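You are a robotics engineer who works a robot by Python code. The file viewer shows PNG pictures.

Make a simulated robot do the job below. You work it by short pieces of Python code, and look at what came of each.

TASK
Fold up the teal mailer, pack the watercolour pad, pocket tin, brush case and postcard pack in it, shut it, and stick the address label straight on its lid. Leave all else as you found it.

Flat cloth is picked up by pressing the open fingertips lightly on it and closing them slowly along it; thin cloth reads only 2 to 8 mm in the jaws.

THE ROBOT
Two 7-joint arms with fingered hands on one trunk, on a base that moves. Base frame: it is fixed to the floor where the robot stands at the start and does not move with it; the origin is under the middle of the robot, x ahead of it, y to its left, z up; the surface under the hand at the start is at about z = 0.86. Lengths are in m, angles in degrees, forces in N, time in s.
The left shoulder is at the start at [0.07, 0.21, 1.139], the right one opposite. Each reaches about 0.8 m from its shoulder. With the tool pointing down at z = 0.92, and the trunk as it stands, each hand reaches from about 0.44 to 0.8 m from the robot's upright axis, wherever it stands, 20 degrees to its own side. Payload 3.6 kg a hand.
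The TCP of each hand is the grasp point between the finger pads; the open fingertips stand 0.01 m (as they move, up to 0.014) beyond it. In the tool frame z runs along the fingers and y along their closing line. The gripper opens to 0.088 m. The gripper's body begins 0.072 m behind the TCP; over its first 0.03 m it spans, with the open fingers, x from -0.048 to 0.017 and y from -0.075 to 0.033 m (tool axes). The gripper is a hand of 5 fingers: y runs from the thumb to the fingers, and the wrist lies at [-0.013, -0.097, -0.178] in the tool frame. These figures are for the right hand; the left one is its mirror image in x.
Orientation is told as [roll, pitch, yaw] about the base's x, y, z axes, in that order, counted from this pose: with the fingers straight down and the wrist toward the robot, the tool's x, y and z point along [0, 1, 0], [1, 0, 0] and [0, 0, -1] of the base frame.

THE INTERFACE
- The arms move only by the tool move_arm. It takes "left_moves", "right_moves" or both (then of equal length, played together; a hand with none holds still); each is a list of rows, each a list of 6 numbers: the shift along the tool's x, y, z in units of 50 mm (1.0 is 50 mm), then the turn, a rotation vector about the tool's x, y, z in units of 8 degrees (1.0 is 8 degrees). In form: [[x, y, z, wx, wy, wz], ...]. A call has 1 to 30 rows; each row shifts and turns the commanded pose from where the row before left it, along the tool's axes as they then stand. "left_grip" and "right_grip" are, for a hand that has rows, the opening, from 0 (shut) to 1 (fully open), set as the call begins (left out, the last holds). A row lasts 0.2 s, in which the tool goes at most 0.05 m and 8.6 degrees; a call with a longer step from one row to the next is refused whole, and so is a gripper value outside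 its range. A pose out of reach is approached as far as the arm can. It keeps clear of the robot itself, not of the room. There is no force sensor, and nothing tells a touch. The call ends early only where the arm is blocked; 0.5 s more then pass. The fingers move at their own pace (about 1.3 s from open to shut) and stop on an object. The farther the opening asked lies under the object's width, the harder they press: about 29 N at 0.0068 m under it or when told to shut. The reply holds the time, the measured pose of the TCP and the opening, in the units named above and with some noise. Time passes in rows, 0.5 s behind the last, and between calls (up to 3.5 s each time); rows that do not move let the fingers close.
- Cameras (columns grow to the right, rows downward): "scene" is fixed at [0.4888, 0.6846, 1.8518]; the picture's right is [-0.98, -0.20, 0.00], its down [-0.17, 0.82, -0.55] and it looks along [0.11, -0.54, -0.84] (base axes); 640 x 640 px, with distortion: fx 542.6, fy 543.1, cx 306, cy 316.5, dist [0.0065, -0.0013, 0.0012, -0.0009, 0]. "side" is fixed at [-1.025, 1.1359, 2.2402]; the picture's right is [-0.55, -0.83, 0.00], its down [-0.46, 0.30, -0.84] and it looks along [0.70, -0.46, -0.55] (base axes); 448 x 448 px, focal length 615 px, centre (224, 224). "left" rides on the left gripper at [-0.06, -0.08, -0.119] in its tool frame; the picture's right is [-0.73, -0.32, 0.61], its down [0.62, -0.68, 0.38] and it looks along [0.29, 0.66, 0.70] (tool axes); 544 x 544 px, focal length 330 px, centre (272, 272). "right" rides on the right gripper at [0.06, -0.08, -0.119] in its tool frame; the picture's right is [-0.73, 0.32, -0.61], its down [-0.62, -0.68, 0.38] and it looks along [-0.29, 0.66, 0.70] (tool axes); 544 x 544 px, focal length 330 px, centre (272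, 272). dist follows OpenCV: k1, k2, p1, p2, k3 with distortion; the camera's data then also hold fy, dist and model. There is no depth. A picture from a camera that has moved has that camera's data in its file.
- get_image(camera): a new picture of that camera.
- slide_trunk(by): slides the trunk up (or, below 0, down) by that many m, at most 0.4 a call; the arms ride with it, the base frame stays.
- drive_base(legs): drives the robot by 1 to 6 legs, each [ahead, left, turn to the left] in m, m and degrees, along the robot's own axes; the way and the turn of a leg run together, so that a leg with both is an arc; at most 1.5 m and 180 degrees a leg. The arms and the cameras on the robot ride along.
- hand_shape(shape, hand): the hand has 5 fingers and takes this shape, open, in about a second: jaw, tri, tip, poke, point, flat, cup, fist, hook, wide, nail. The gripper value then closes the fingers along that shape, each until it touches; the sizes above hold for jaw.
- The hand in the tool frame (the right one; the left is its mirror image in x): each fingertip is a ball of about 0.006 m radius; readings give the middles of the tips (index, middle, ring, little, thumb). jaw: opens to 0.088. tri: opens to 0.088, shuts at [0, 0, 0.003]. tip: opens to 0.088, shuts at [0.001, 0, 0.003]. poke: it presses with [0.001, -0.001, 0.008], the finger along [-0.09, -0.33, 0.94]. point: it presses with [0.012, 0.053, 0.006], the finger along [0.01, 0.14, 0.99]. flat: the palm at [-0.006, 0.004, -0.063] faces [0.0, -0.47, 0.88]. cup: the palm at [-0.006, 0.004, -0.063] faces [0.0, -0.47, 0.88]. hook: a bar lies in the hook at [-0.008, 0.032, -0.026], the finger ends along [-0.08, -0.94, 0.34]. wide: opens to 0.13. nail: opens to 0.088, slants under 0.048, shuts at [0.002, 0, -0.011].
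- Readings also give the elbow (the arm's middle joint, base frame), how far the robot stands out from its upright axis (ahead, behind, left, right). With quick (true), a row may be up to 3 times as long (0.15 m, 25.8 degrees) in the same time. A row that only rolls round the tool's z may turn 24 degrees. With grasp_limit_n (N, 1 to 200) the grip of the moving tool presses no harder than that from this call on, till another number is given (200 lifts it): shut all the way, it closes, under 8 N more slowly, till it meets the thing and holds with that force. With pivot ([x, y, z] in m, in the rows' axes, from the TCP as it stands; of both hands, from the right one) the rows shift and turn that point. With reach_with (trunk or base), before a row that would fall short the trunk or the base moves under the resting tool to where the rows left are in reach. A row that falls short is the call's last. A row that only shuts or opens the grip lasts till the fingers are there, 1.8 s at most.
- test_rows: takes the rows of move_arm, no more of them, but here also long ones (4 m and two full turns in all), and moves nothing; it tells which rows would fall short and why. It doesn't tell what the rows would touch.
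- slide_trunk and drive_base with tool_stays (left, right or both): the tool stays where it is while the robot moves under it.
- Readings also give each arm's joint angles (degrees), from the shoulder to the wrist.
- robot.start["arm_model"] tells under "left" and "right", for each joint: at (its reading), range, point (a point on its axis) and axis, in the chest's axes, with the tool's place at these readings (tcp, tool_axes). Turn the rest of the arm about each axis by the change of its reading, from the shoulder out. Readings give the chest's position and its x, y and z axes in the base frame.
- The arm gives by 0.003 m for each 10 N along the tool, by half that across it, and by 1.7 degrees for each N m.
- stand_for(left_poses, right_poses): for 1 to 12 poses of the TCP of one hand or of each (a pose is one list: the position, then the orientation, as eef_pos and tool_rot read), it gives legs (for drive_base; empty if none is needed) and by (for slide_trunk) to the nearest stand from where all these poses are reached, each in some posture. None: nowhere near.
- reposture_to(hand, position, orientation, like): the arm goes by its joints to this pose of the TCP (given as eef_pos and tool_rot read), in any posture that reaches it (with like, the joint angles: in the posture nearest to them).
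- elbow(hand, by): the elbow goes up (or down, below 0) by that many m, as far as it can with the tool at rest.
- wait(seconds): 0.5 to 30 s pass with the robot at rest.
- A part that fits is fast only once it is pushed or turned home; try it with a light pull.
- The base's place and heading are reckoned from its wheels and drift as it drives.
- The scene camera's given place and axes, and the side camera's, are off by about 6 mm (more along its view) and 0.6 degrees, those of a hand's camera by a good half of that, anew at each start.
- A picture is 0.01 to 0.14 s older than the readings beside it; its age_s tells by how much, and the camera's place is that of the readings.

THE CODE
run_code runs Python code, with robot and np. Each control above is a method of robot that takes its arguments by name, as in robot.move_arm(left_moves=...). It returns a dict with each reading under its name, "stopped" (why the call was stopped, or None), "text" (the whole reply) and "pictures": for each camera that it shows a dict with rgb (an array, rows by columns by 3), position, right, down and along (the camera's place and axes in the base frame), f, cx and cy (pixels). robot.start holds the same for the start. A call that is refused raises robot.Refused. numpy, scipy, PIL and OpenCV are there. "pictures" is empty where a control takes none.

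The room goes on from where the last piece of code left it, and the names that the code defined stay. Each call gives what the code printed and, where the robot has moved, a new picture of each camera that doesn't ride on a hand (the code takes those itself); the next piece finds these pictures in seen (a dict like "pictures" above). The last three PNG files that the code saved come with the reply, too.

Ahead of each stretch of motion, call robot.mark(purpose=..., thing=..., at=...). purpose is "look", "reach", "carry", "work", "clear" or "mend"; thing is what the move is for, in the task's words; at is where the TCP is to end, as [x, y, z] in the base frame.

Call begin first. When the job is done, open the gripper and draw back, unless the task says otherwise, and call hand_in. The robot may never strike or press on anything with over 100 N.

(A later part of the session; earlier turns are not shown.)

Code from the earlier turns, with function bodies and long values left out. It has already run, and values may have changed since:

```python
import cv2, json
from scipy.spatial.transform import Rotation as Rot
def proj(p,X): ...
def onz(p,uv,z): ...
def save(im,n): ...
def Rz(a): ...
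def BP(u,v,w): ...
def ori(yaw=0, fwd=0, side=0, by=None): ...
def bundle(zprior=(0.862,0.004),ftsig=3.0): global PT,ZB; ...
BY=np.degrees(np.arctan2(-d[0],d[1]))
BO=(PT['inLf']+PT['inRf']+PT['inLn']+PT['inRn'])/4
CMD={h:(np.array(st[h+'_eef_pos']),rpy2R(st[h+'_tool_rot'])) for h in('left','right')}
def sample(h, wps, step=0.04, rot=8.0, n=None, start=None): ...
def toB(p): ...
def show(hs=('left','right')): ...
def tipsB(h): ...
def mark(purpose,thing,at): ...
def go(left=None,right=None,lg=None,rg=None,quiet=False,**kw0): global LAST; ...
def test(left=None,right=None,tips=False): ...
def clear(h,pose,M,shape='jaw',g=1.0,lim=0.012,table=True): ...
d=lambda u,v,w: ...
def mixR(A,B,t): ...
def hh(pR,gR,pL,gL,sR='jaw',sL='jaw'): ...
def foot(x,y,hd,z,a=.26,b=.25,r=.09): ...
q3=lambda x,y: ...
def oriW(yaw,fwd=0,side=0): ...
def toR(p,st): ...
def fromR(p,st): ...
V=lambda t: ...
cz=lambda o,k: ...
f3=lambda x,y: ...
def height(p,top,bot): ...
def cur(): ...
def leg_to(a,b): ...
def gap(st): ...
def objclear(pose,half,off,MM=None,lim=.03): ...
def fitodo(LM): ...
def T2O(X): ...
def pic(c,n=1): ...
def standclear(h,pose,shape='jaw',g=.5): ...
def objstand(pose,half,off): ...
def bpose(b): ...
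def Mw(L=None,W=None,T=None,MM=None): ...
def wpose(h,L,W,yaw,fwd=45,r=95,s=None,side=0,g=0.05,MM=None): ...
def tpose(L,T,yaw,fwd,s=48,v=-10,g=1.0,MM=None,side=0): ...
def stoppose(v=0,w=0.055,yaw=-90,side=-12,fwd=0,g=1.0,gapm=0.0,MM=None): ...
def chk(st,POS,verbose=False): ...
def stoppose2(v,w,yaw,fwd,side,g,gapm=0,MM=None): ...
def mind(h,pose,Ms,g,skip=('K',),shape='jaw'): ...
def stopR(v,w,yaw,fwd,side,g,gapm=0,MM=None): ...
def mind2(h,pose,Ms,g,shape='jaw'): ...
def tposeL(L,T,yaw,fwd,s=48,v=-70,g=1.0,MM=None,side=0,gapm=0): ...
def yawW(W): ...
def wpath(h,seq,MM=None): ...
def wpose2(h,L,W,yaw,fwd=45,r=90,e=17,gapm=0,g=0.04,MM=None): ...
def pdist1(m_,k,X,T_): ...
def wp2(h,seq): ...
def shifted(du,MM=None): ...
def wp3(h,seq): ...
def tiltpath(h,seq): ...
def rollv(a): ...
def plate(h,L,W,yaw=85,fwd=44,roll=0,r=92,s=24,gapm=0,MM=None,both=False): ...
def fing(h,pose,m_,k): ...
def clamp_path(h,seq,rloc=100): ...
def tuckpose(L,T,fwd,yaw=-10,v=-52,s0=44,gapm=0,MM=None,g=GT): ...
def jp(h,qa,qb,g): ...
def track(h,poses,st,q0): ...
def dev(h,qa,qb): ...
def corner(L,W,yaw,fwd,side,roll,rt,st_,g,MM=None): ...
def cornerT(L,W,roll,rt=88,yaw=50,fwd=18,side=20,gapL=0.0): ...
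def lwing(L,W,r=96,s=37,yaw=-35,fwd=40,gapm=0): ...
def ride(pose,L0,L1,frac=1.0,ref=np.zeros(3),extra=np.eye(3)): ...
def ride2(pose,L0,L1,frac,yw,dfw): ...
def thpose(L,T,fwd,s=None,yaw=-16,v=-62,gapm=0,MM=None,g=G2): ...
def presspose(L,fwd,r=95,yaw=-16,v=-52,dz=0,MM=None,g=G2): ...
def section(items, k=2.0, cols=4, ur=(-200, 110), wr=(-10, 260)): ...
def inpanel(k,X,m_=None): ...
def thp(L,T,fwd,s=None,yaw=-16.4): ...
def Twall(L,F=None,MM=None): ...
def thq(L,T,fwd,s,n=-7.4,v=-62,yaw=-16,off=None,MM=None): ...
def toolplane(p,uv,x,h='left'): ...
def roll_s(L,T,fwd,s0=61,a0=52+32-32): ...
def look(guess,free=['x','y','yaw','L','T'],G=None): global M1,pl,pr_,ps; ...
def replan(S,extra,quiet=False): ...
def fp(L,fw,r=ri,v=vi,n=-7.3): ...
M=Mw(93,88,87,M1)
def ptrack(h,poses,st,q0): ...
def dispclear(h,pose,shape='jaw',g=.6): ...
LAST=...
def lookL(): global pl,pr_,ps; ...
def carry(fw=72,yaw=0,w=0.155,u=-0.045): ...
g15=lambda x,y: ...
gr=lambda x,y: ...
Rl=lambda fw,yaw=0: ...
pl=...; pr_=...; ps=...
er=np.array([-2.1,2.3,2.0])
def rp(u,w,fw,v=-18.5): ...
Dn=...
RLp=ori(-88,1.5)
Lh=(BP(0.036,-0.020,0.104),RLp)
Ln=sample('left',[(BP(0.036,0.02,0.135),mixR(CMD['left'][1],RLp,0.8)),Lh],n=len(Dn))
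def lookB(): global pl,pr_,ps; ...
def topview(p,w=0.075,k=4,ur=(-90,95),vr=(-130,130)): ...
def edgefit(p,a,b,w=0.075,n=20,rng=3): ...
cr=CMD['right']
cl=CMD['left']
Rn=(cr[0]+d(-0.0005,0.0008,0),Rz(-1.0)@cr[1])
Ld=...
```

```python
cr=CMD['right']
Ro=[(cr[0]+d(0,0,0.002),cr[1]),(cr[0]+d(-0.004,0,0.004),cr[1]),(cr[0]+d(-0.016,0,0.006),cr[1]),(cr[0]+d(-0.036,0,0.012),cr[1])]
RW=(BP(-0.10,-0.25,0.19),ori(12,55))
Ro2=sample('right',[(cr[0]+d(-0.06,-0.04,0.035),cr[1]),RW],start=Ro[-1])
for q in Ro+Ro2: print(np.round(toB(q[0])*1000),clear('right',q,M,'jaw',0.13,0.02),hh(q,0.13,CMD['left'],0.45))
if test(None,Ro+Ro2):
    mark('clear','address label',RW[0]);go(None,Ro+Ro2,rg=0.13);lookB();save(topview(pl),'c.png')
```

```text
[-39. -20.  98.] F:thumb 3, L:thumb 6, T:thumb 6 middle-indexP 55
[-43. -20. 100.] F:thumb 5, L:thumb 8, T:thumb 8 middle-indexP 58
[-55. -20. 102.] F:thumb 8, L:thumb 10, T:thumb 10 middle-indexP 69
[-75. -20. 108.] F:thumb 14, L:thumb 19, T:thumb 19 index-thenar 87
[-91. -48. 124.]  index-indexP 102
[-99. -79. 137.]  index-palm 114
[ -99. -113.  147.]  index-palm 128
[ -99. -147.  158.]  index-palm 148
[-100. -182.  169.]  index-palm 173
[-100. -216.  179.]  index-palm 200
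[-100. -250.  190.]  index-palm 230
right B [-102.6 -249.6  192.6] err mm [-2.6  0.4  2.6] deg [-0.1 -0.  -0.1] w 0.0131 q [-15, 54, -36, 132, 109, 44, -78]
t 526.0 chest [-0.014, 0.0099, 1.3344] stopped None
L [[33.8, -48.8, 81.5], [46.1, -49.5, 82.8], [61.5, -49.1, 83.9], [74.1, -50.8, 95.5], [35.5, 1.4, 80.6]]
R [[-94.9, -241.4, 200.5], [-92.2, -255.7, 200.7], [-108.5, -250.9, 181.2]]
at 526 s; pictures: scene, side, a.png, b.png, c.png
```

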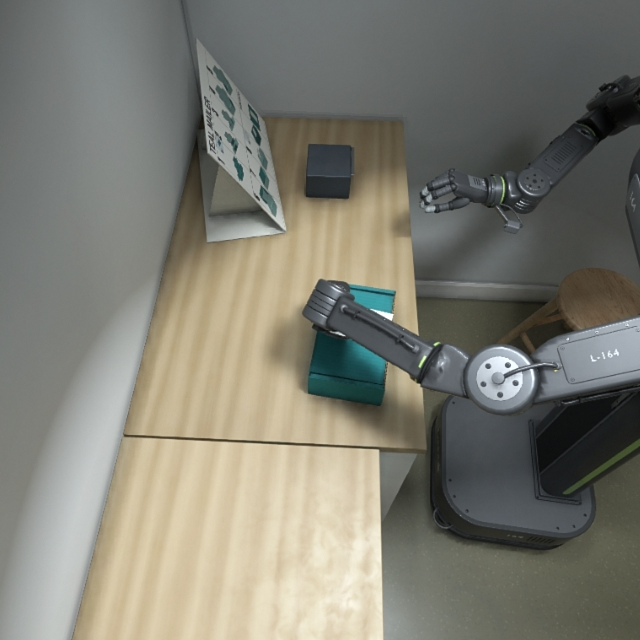

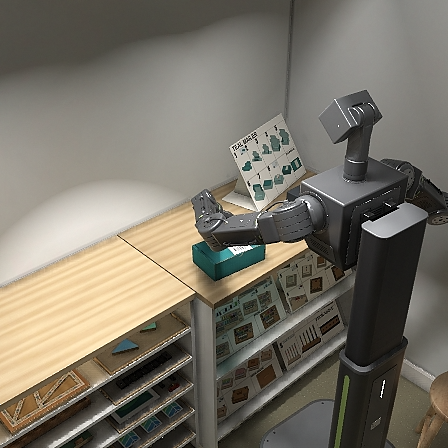

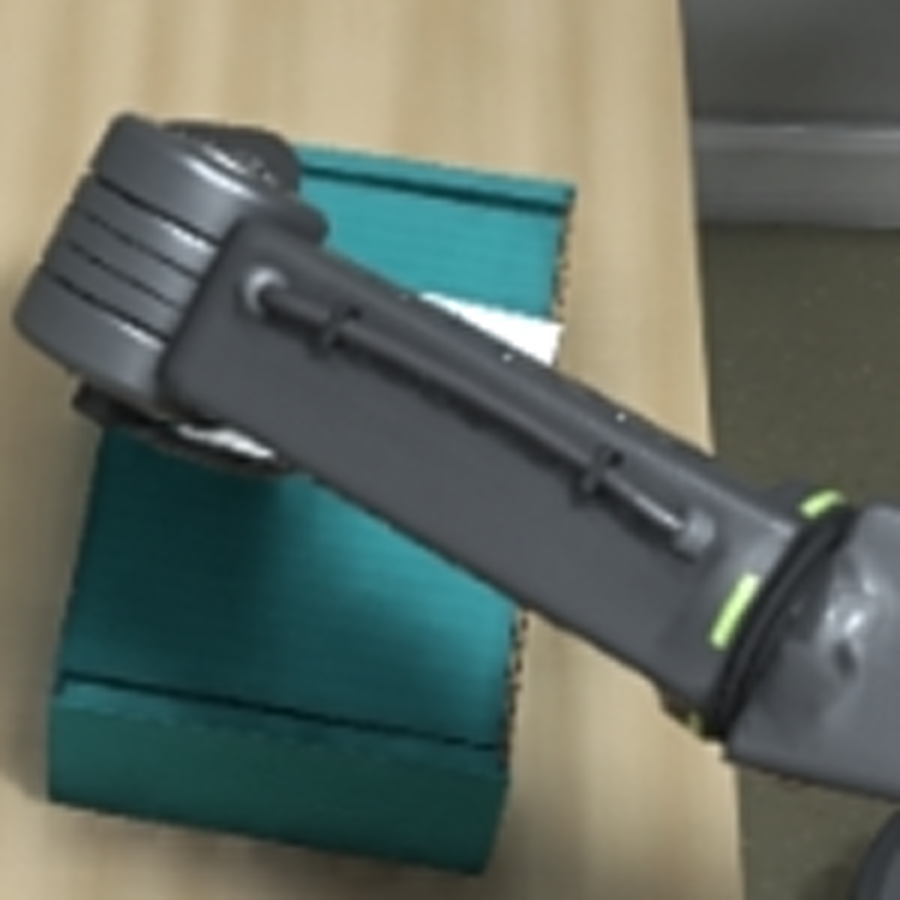

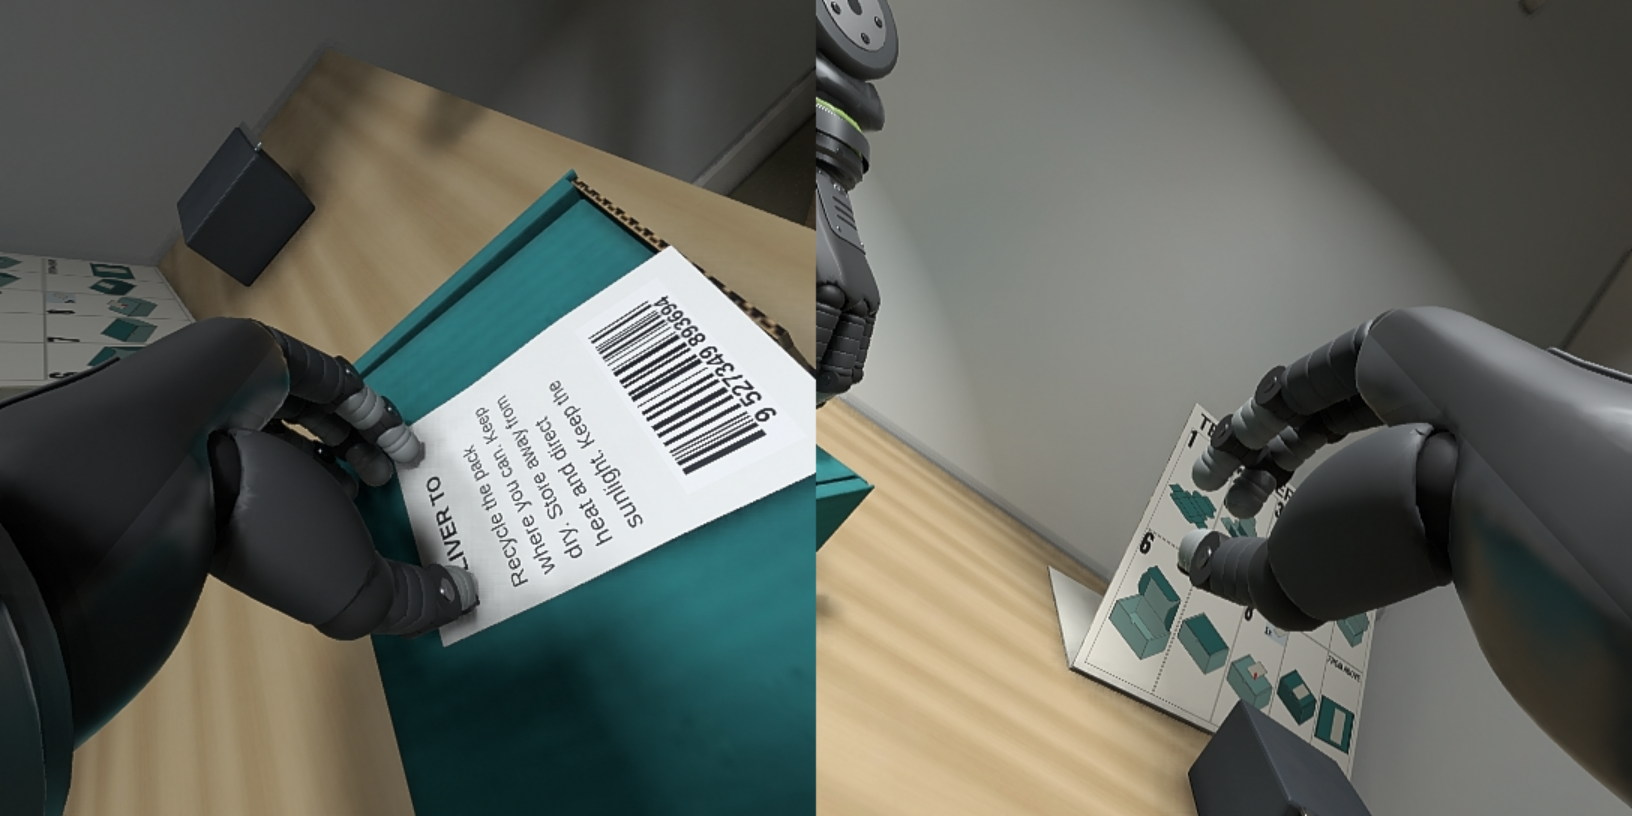

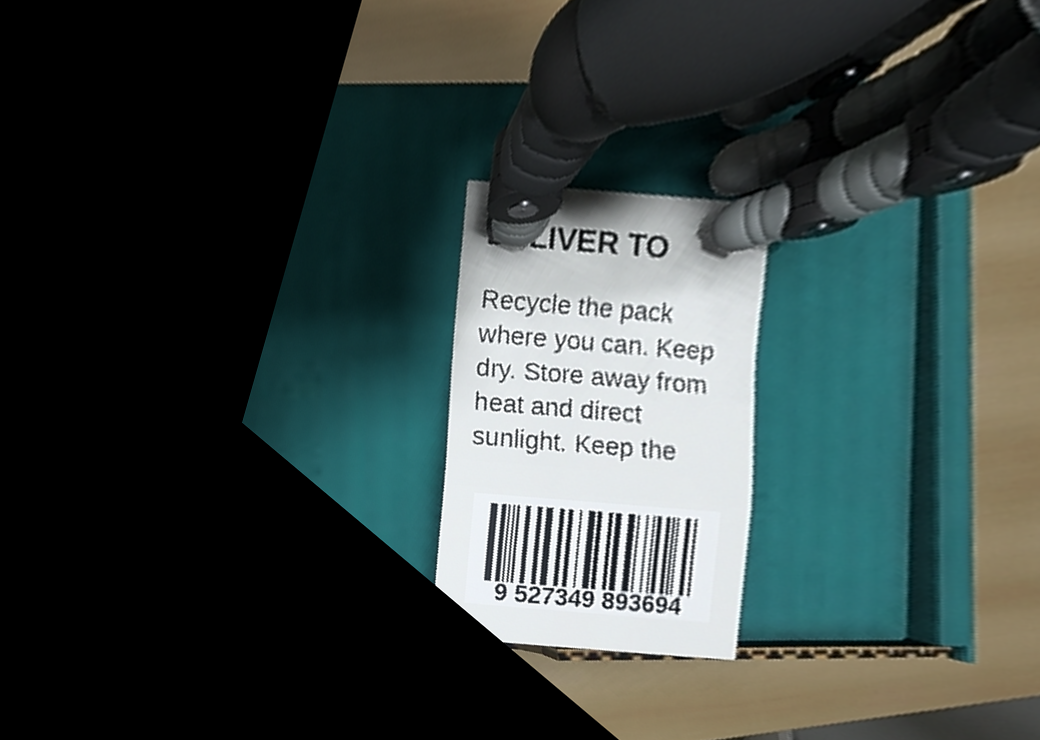

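```python
show();print(np.round(np.array(LAST['left_fingertips'])*1000,1))
pl=pic('left',4)
def tv2px(p,x,y,w=0.075,k=4): return proj(p,BP((95-x*0-y/k)/1000,(130-x/k)/1000,w))
def E(p,a,b,w=0.075,**kw): return edgefit(p,tv2px(p,*a),tv2px(p,*b),w,**kw)
print('far',E(pl,(595,191),(690,198)))
print('left far',E(pl,(466,190),(457,320)),'left mid',E(pl,(456,340),(447,470)),'left near',E(pl,(445,490),(437,575)))
print('right far',E(pl,(765,260),(758,340)),'mid',E(pl,(757,360),(751,490)),'near',E(pl,(750,510),(738,640)))
print('near',E(pl,(520,644),(725,659)))
print('hinge',E(pl,(345,84),(515,84)),'rwall',E(pl,(972,210),(974,640)))
save(cv2.resize(pl['rgb'][100:460,220:544],None,fx=3.5,fy=3.5,interpolation=cv2.INTER_CUBIC),'a.png')
```

```text
left B [ 36.9 -24.1  84.6] err mm [-1.1 -2.1  3.1] deg [0.7 0.4 0.3] w 0.0385 q [58, 15, -66, 52, 93, -64, -69]
right B [-102.6 -249.6  192.6] err mm [-2.6  0.4  2.6] deg [-0.1 -0.  -0.1] w 0.0131 q [-15, 54, -36, 132, 109, 44, -78]
t 526.0 chest [-0.014, 0.0099, 1.3344] stopped None
[[ -4.1  24.5   3.5]
 [  8.2  25.7   2.1]
 [ 23.6  26.    0.9]
 [ 36.   28.3 -10.7]
 [ -0.3 -25.6   3.7]]
far (array([ 46.6, -30.4]), np.float64(-4.66), 'rms', np.float64(0.06), 'len', 24)
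left far (array([30.8, 14.9]), np.float64(-5.15), 'rms', np.float64(0.05), 'len', 33) left mid (array([-6.6, 17.8]), np.float64(-3.55), 'rms', np.float64(0.04), 'len', 32) left near (array([-38.2,  20.2]), np.float64(-5.3), 'rms', np.float64(0.05), 'len', 21)
right far (array([ 19.9, -60.3]), np.float64(-6.49), 'rms', np.float64(0.04), 'len', 20) mid (array([-11.6, -58.4]), np.float64(-1.03), 'rms', np.float64(0.07), 'len', 32) near (array([-49.1, -55.9]), np.float64(-5.93), 'rms', np.float64(0.07), 'len', 33)
near (array([-67.7, -23.6]), np.float64(-4.4), 'rms', np.float64(0.05), 'len', 51)
hinge (array([74.3, 23.7]), np.float64(0.41), 'rms', np.float64(0.06), 'len', 43) rwall (array([ -13.9, -113. ]), np.float64(0.46), 'rms', np.float64(0.06), 'len', 107)
at 526 s; pictures: a.png
```

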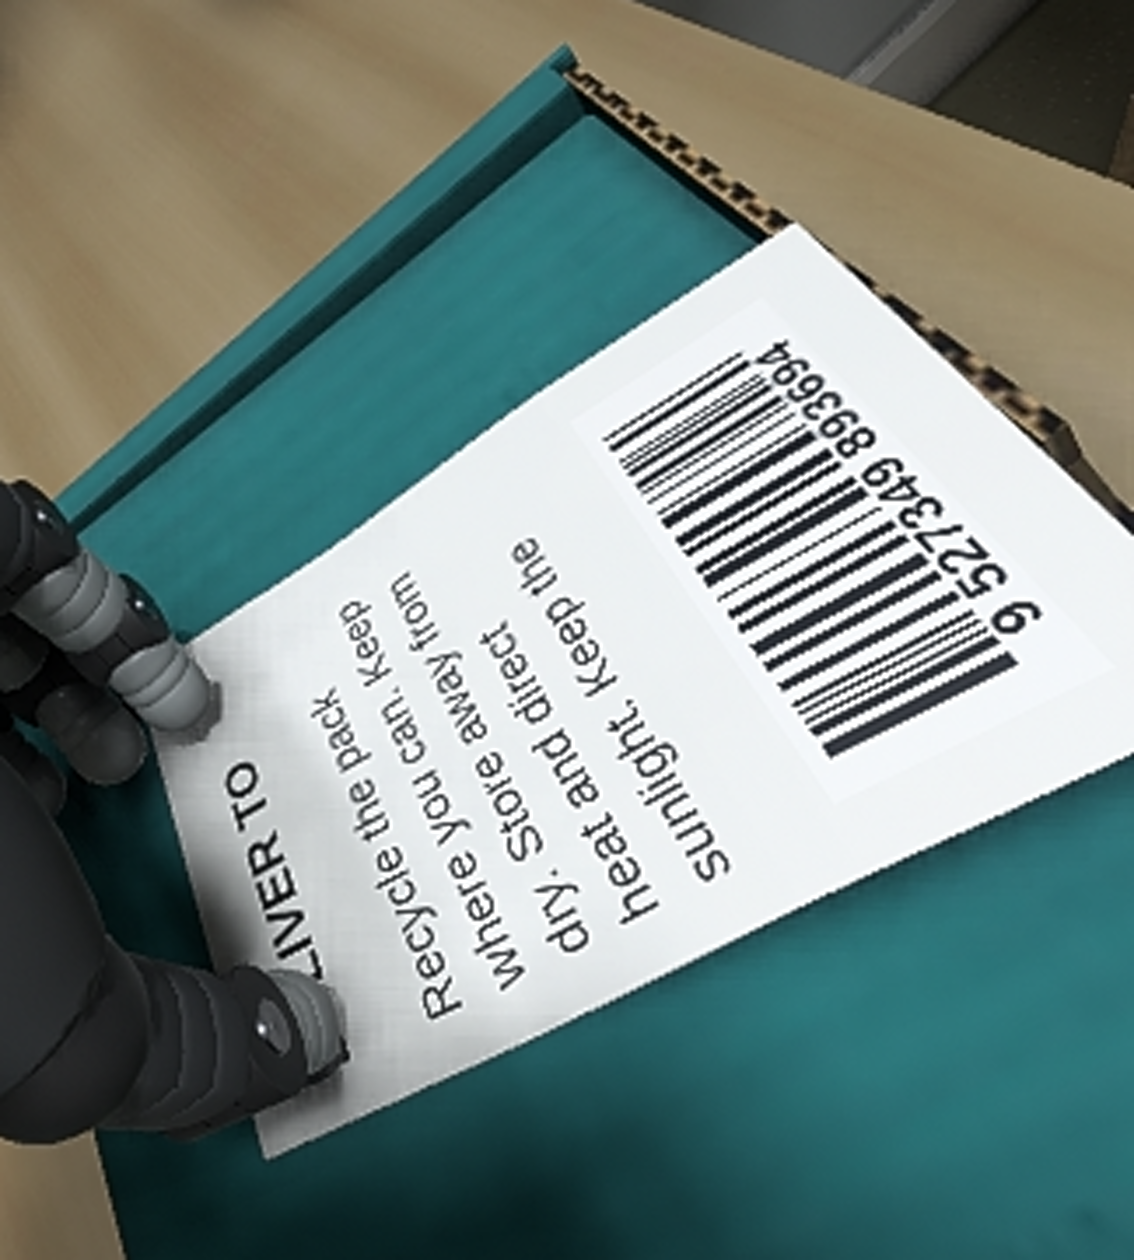

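```python
cl=CMD['left']
def dr(f,dz): return (cl[0]+d(0.0129*f,0.004*f,dz),Rz(5.0*f)@cl[1])
Ld=[dr(0.03,-0.001),dr(0.25,-0.001),dr(0.5,-0.0009),dr(0.75,-0.0008),dr(1,-0.0007)]
if test(Ld,None):
    mark('mend','address label',Ld[-1][0]);go(Ld,None);lookB();save(topview(pl),'c.png');print(np.round(np.array(LAST['left_fingertips'])*1000,1))
```

```text
left B [ 48.9 -19.6  83.6] err mm [-2.  -1.6  2.8] deg [0.6 0.3 0.3] w 0.0383 q [58, 15, -66, 50, 92, -62, -66]
t 527.7 chest [-0.0138, 0.0095, 1.3344] stopped None
L [[47.9, -44.5, 80.5], [60.3, -44.1, 81.9], [75.6, -42.4, 83.0], [88.2, -43.0, 94.6], [46.2, 5.2, 81.0]]
R [[-94.1, -241.7, 200.2], [-91.4, -255.9, 200.4], [-107.7, -251.1, 180.9]]
[[ -4.1  24.5   3.5]
 [  8.2  25.7   2.1]
 [ 23.6  26.    0.9]
 [ 36.   28.3 -10.7]
 [  0.5 -25.    2.2]]
at 528 s; pictures: scene, side, a.png, b.png, c.png
```

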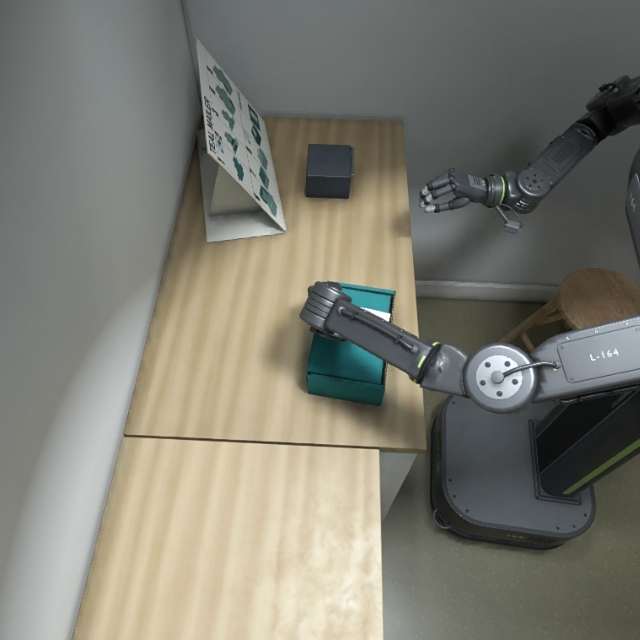

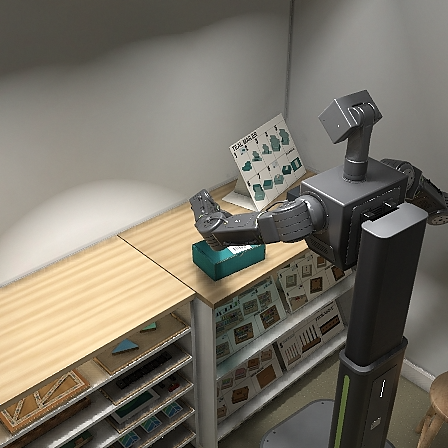

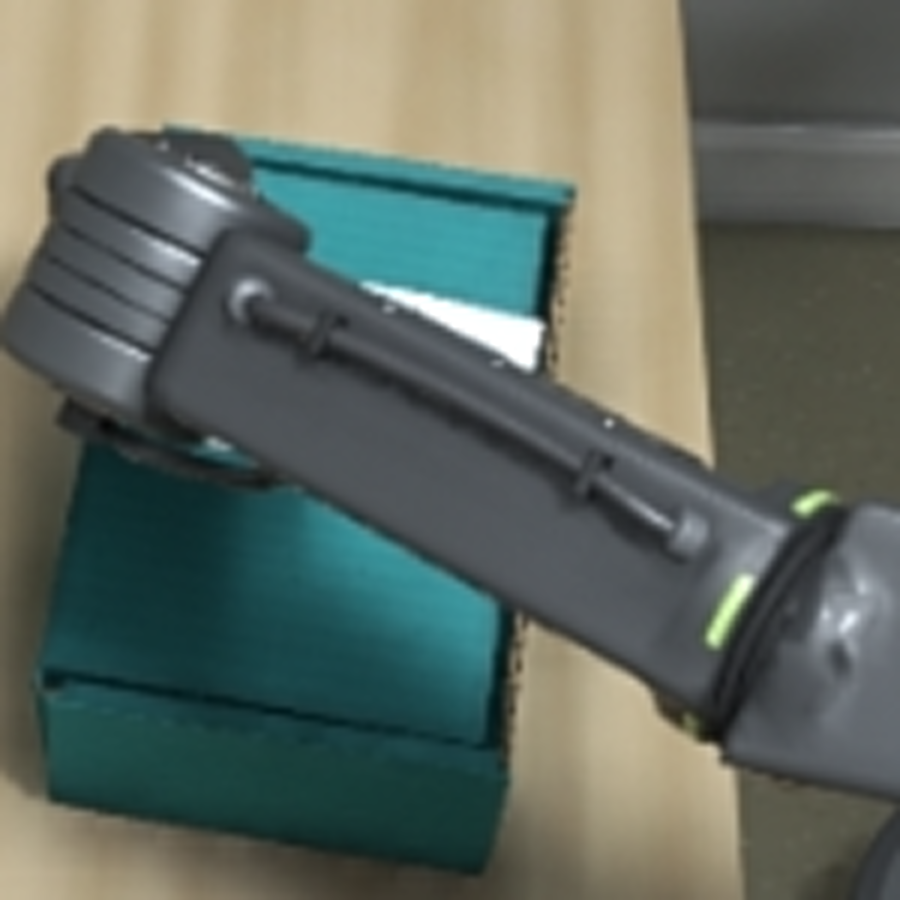

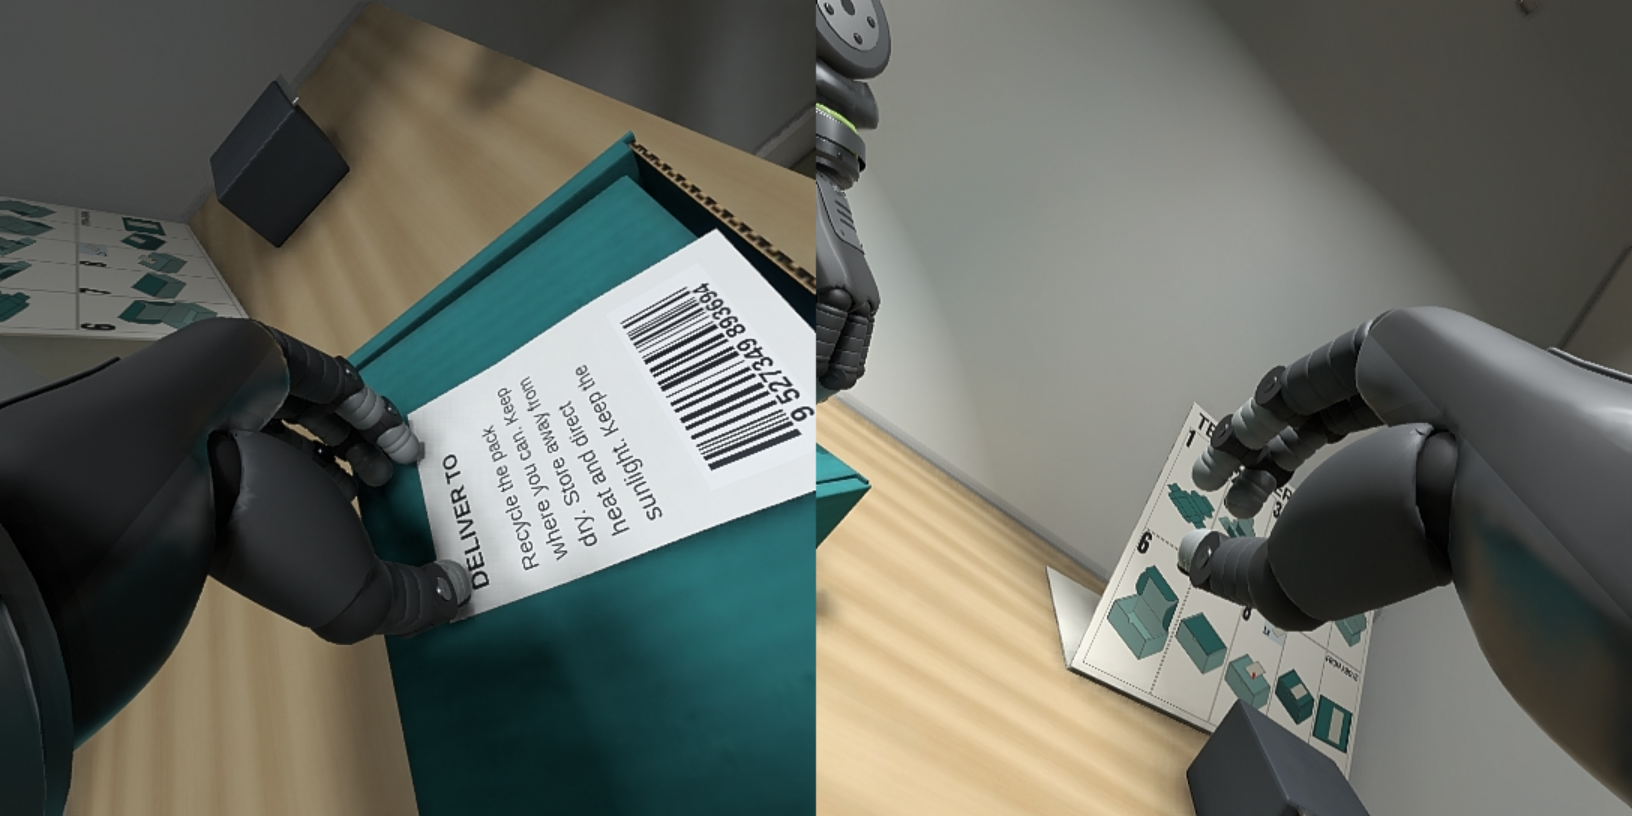

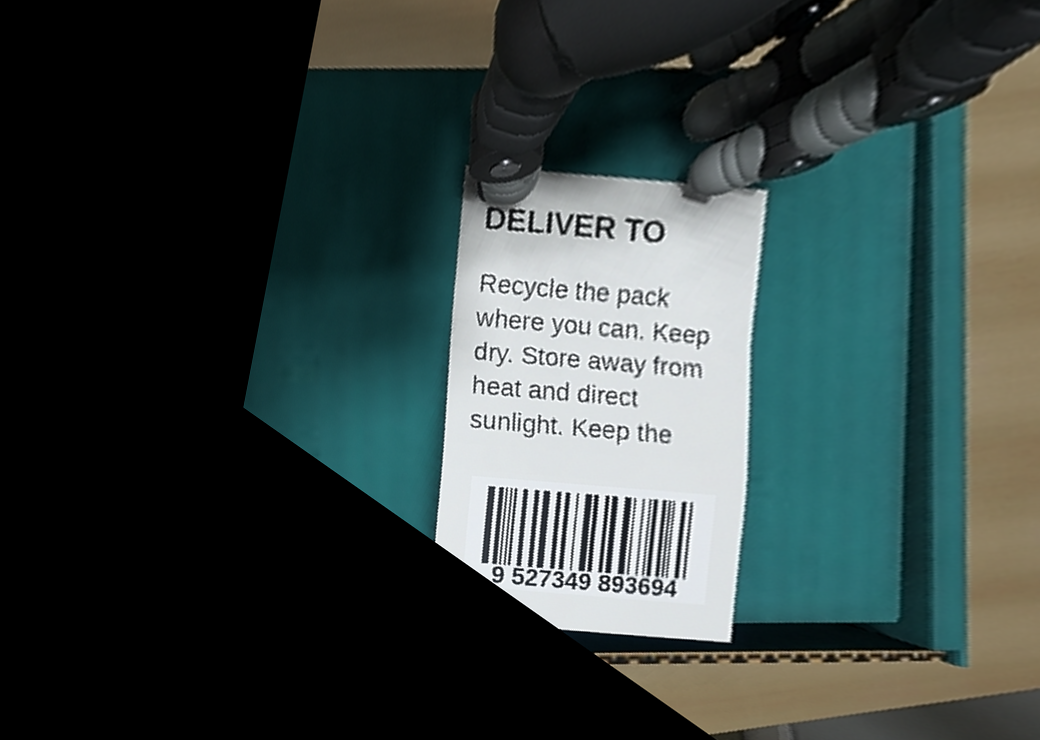

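```python
cl=CMD['left'];RLh=ori(-85,1.5)
Lq=sample('left',[(cl[0]+d(0,0,0.012),cl[1]),(cl[0]+d(-0.012,0.03,0.022),cl[1]),(BP(-0.008,0.066,0.098),RLh)],step=0.025)
if test(Lq,None):
    mark('mend','mailer lid',BP(-0.008,0.066,0.08));go(Lq,None);lookB();save(topview(pl,ur=(-100,85)),'c.png')
```

```text
left B [-8.7 66.3 96.4] err mm [-0.7  0.3 -1.6] deg [0.5 0.3 0.2] w 0.0396 q [53, 36, -65, 75, 95, -63, -63]
t 529.3 chest [-0.0133, 0.0112, 1.3341] stopped None
L [[-10.6, 41.5, 93.4], [1.8, 41.4, 94.7], [17.1, 42.5, 95.9], [29.7, 41.6, 107.5], [-11.0, 92.3, 94.1]]
R [[-93.1, -241.5, 201.3], [-90.4, -255.7, 201.5], [-106.7, -250.9, 182.0]]
at 529 s; pictures: scene, side, a.png, b.png, c.png
```

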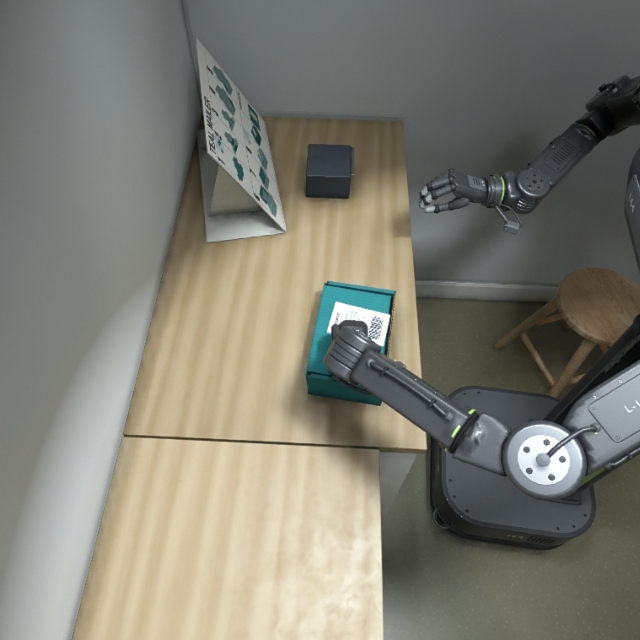

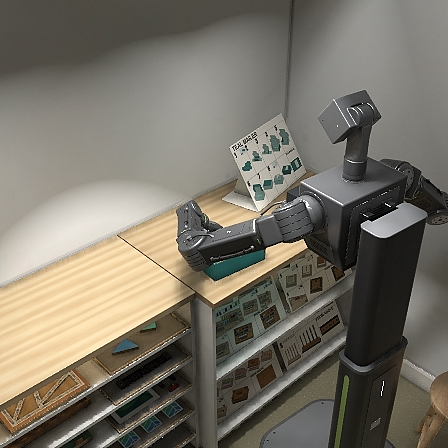

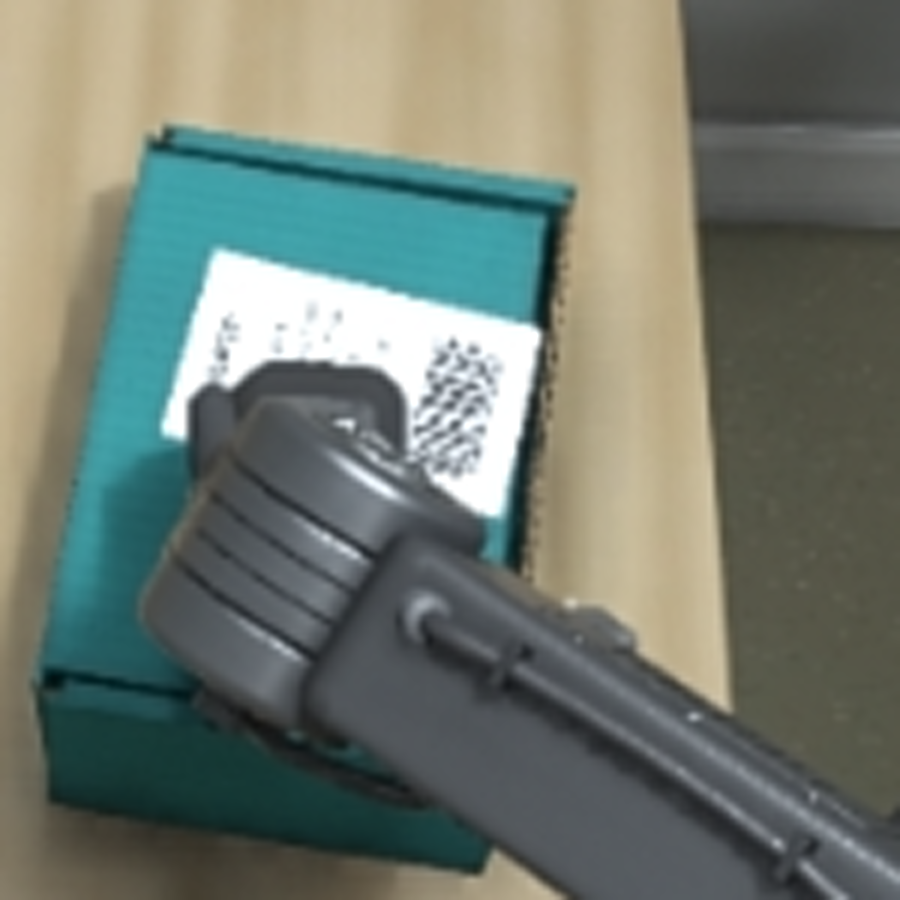

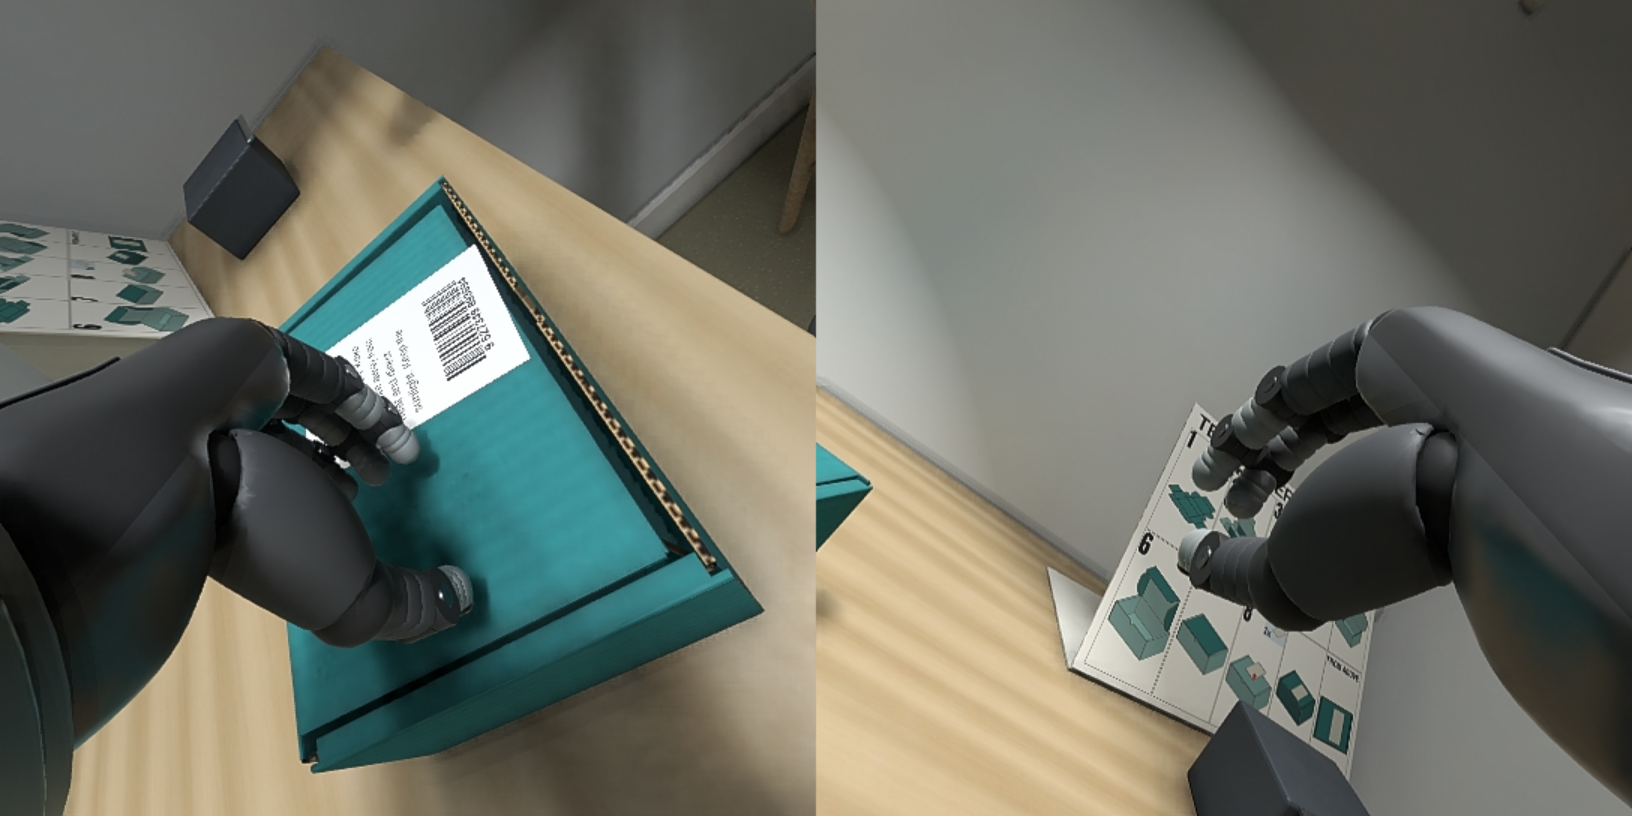

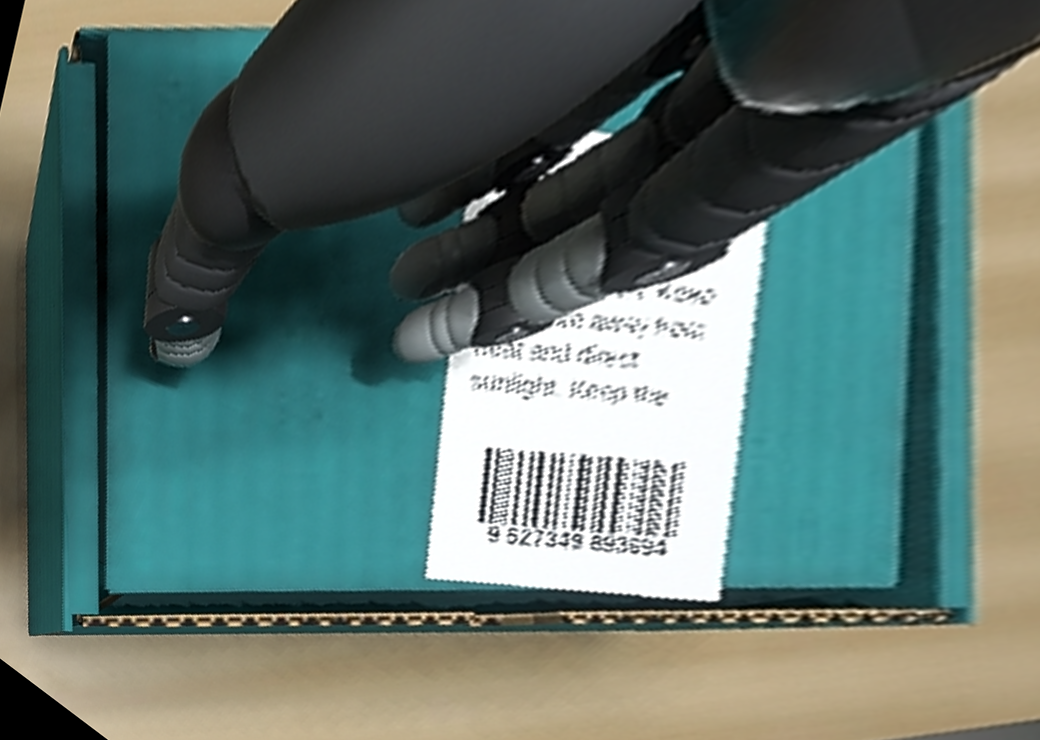

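```python
pl=pic('left',4);ps=pic('scene',6)
def E2(p,a,b,w,ur1=85,**kw):
    f_=lambda x,y:proj(p,BP((ur1-y/4)/1000,(130-x/4)/1000,0.075));return edgefit(p,f_(*a),f_(*b),w,**kw)
print('near',E2(pl,(440,579),(710,600),0.0715,rng=2),'\nleft',E2(pl,(444,380),(429,570),0.072,rng=2),'\nright',E2(pl,(764,250),(723,585),0.0725,rng=2))
print('crease',E2(pl,(120,592),(410,590),0.0705,rng=2),'\nlid left edge',E2(pl,(107,60),(106,570),0.0725,rng=2),'\nrwall',E2(pl,(972,120),(974,610),0.075,rng=2),'\nhinge',E2(pl,(90,29),(255,28),0.075,rng=2))
M['K']=85.3;M['L']=96.5;M['F']=91.5
GD=0.65;offP=np.array([-0.0005,0.006+0.0435*GD,0.0033])
def padpose(u,v,w,yaw,fw=52): R=ori(yaw,fw);return (BP(u/1000,v/1000,w/1000)-R@offP,R)
for q in (padpose(-49,-19,78,4),padpose(-37,-22,75,9)): print(np.round(toB(q[0])*1000),clear('right',q,M,'jaw',GD,0.015),hh(q,GD,CMD['left'],0.45),dispclear('right',q,g=GD))
hv=padpose(-50,-19,90,4)
Pa=sample('right',[(hv[0]+d(-0.03,-0.06,0.04),hv[1]),(hv[0]+d(-0.012,0,0.012),hv[1]),hv])
for q in Pa: print(np.round(toB(q[0])*1000),clear('right',q,M,'jaw',GD,0.02),hh(q,GD,CMD['left'],0.45))
print(test(None,Pa+[padpose(-49,-19,75,4),padpose(-37,-22,75,9)]))
```

```text
near (array([-62. , -15.2]), np.float64(-4.64), 'rms', np.float64(0.11), 'len', 69) 
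left (array([-33.6,  18.6]), np.float64(-5.92), 'rms', np.float64(0.11), 'len', 49) 
right (array([-20.4, -58.5]), np.float64(-7.2), 'rms', np.float64(0.18), 'len', 86)
crease (array([-62.3,  64.9]), np.float64(0.57), 'rms', np.float64(0.07), 'len', 75) 
lid left edge (array([  1.8, 102.7]), np.float64(-0.13), 'rms', np.float64(0.06), 'len', 130) 
rwall (array([  -9.1, -112.9]), np.float64(0.08), 'rms', np.float64(0.17), 'len', 123) 
hinge (array([78.2, 87.7]), np.float64(0.26), 'rms', np.float64(0.13), 'len', 41)
[-73. -20.  53.] F:index 7, L:index 1, T:index 6 index-index 57 disp:little 395 label:little 408 table:thumb 20
[-60. -25.  50.] F:thumb 2, L:index -2, T:thumb 10 index-index 55 disp:little 386 label:littleP 400 table:thumb 17
[-101. -215.  172.]  index-indexP 247
[-102. -180.  155.]  index-indexP 211
[-102. -144.  137.]  index-indexP 176
[-103. -109.  120.]  index-indexP 142
[-102.  -74.  102.]  index-indexP 111
[-92. -40.  86.]  index-index 79
[-74. -20.  65.] F:thumb 15, L:index 13, T:index 16 index-index 56
True
at 529 s; pictures: scene, side
```

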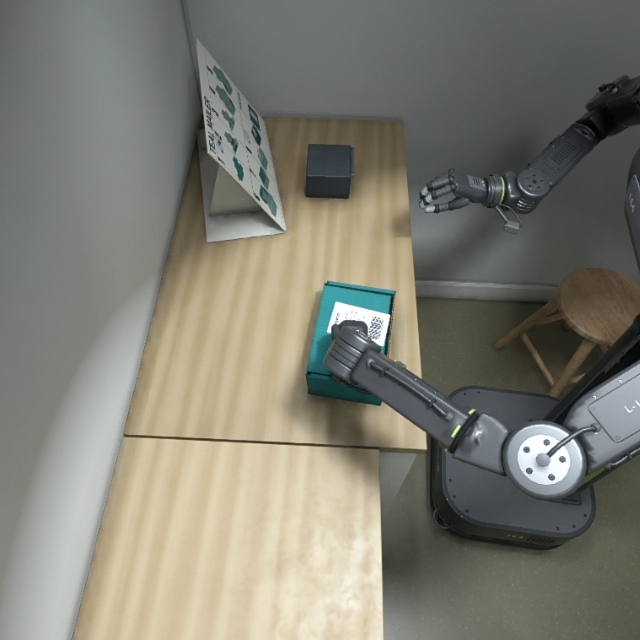

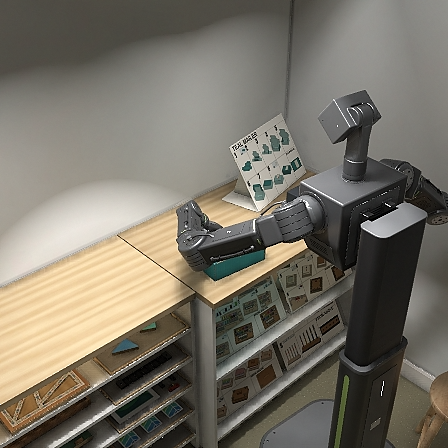

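```python
FWp=47
hv=padpose(-49.5,-19,84,4,FWp)
Pa=sample('right',[(hv[0]+d(-0.035,-0.06,0.045),hv[1]),(hv[0]+d(-0.012,0,0.014),hv[1]),hv])
print(clear('right',padpose(-37,-22,75,9,FWp),M,'jaw',GD,0.015))
if test(None,Pa):
    mark('mend','address label',hv[0]);go(None,Pa,rg=GD);lookB();save(cv2.resize(pl['rgb'][110:310,230:430],None,fx=5,fy=5,interpolation=cv2.INTER_CUBIC),'c.png');print(np.round(np.array(LAST['right_fingertips'])*1000,1))
```

```text
F:thumb 6, L:middle -2, T:index 12
right B [-79.2 -18.6  63.9] err mm [-4.   1.7  2.7] deg [-0.3 -0.1  0. ] w 0.0552 q [2, 5, -56, 89, 98, 54, -90]
t 531.5 chest [-0.0129, 0.0122, 1.3331] stopped None
L [[-10.9, 42.8, 93.6], [1.5, 42.8, 95.0], [16.8, 43.9, 96.1], [29.4, 43.0, 107.7], [-11.4, 93.6, 94.2]]
R [[-54.9, -9.6, 86.3], [-53.8, -24.4, 87.1], [-101.7, -21.0, 37.1]]
[[  7.2  33.4   3. ]
 [ -7.7  33.9   2.5]
 [-20.8  -6.1 -46.7]
 [-30.8  -7.1 -52.5]
 [ -0.6 -35.    1.7]]
at 531 s; pictures: scene, side, a.png, b.png, c.png
```

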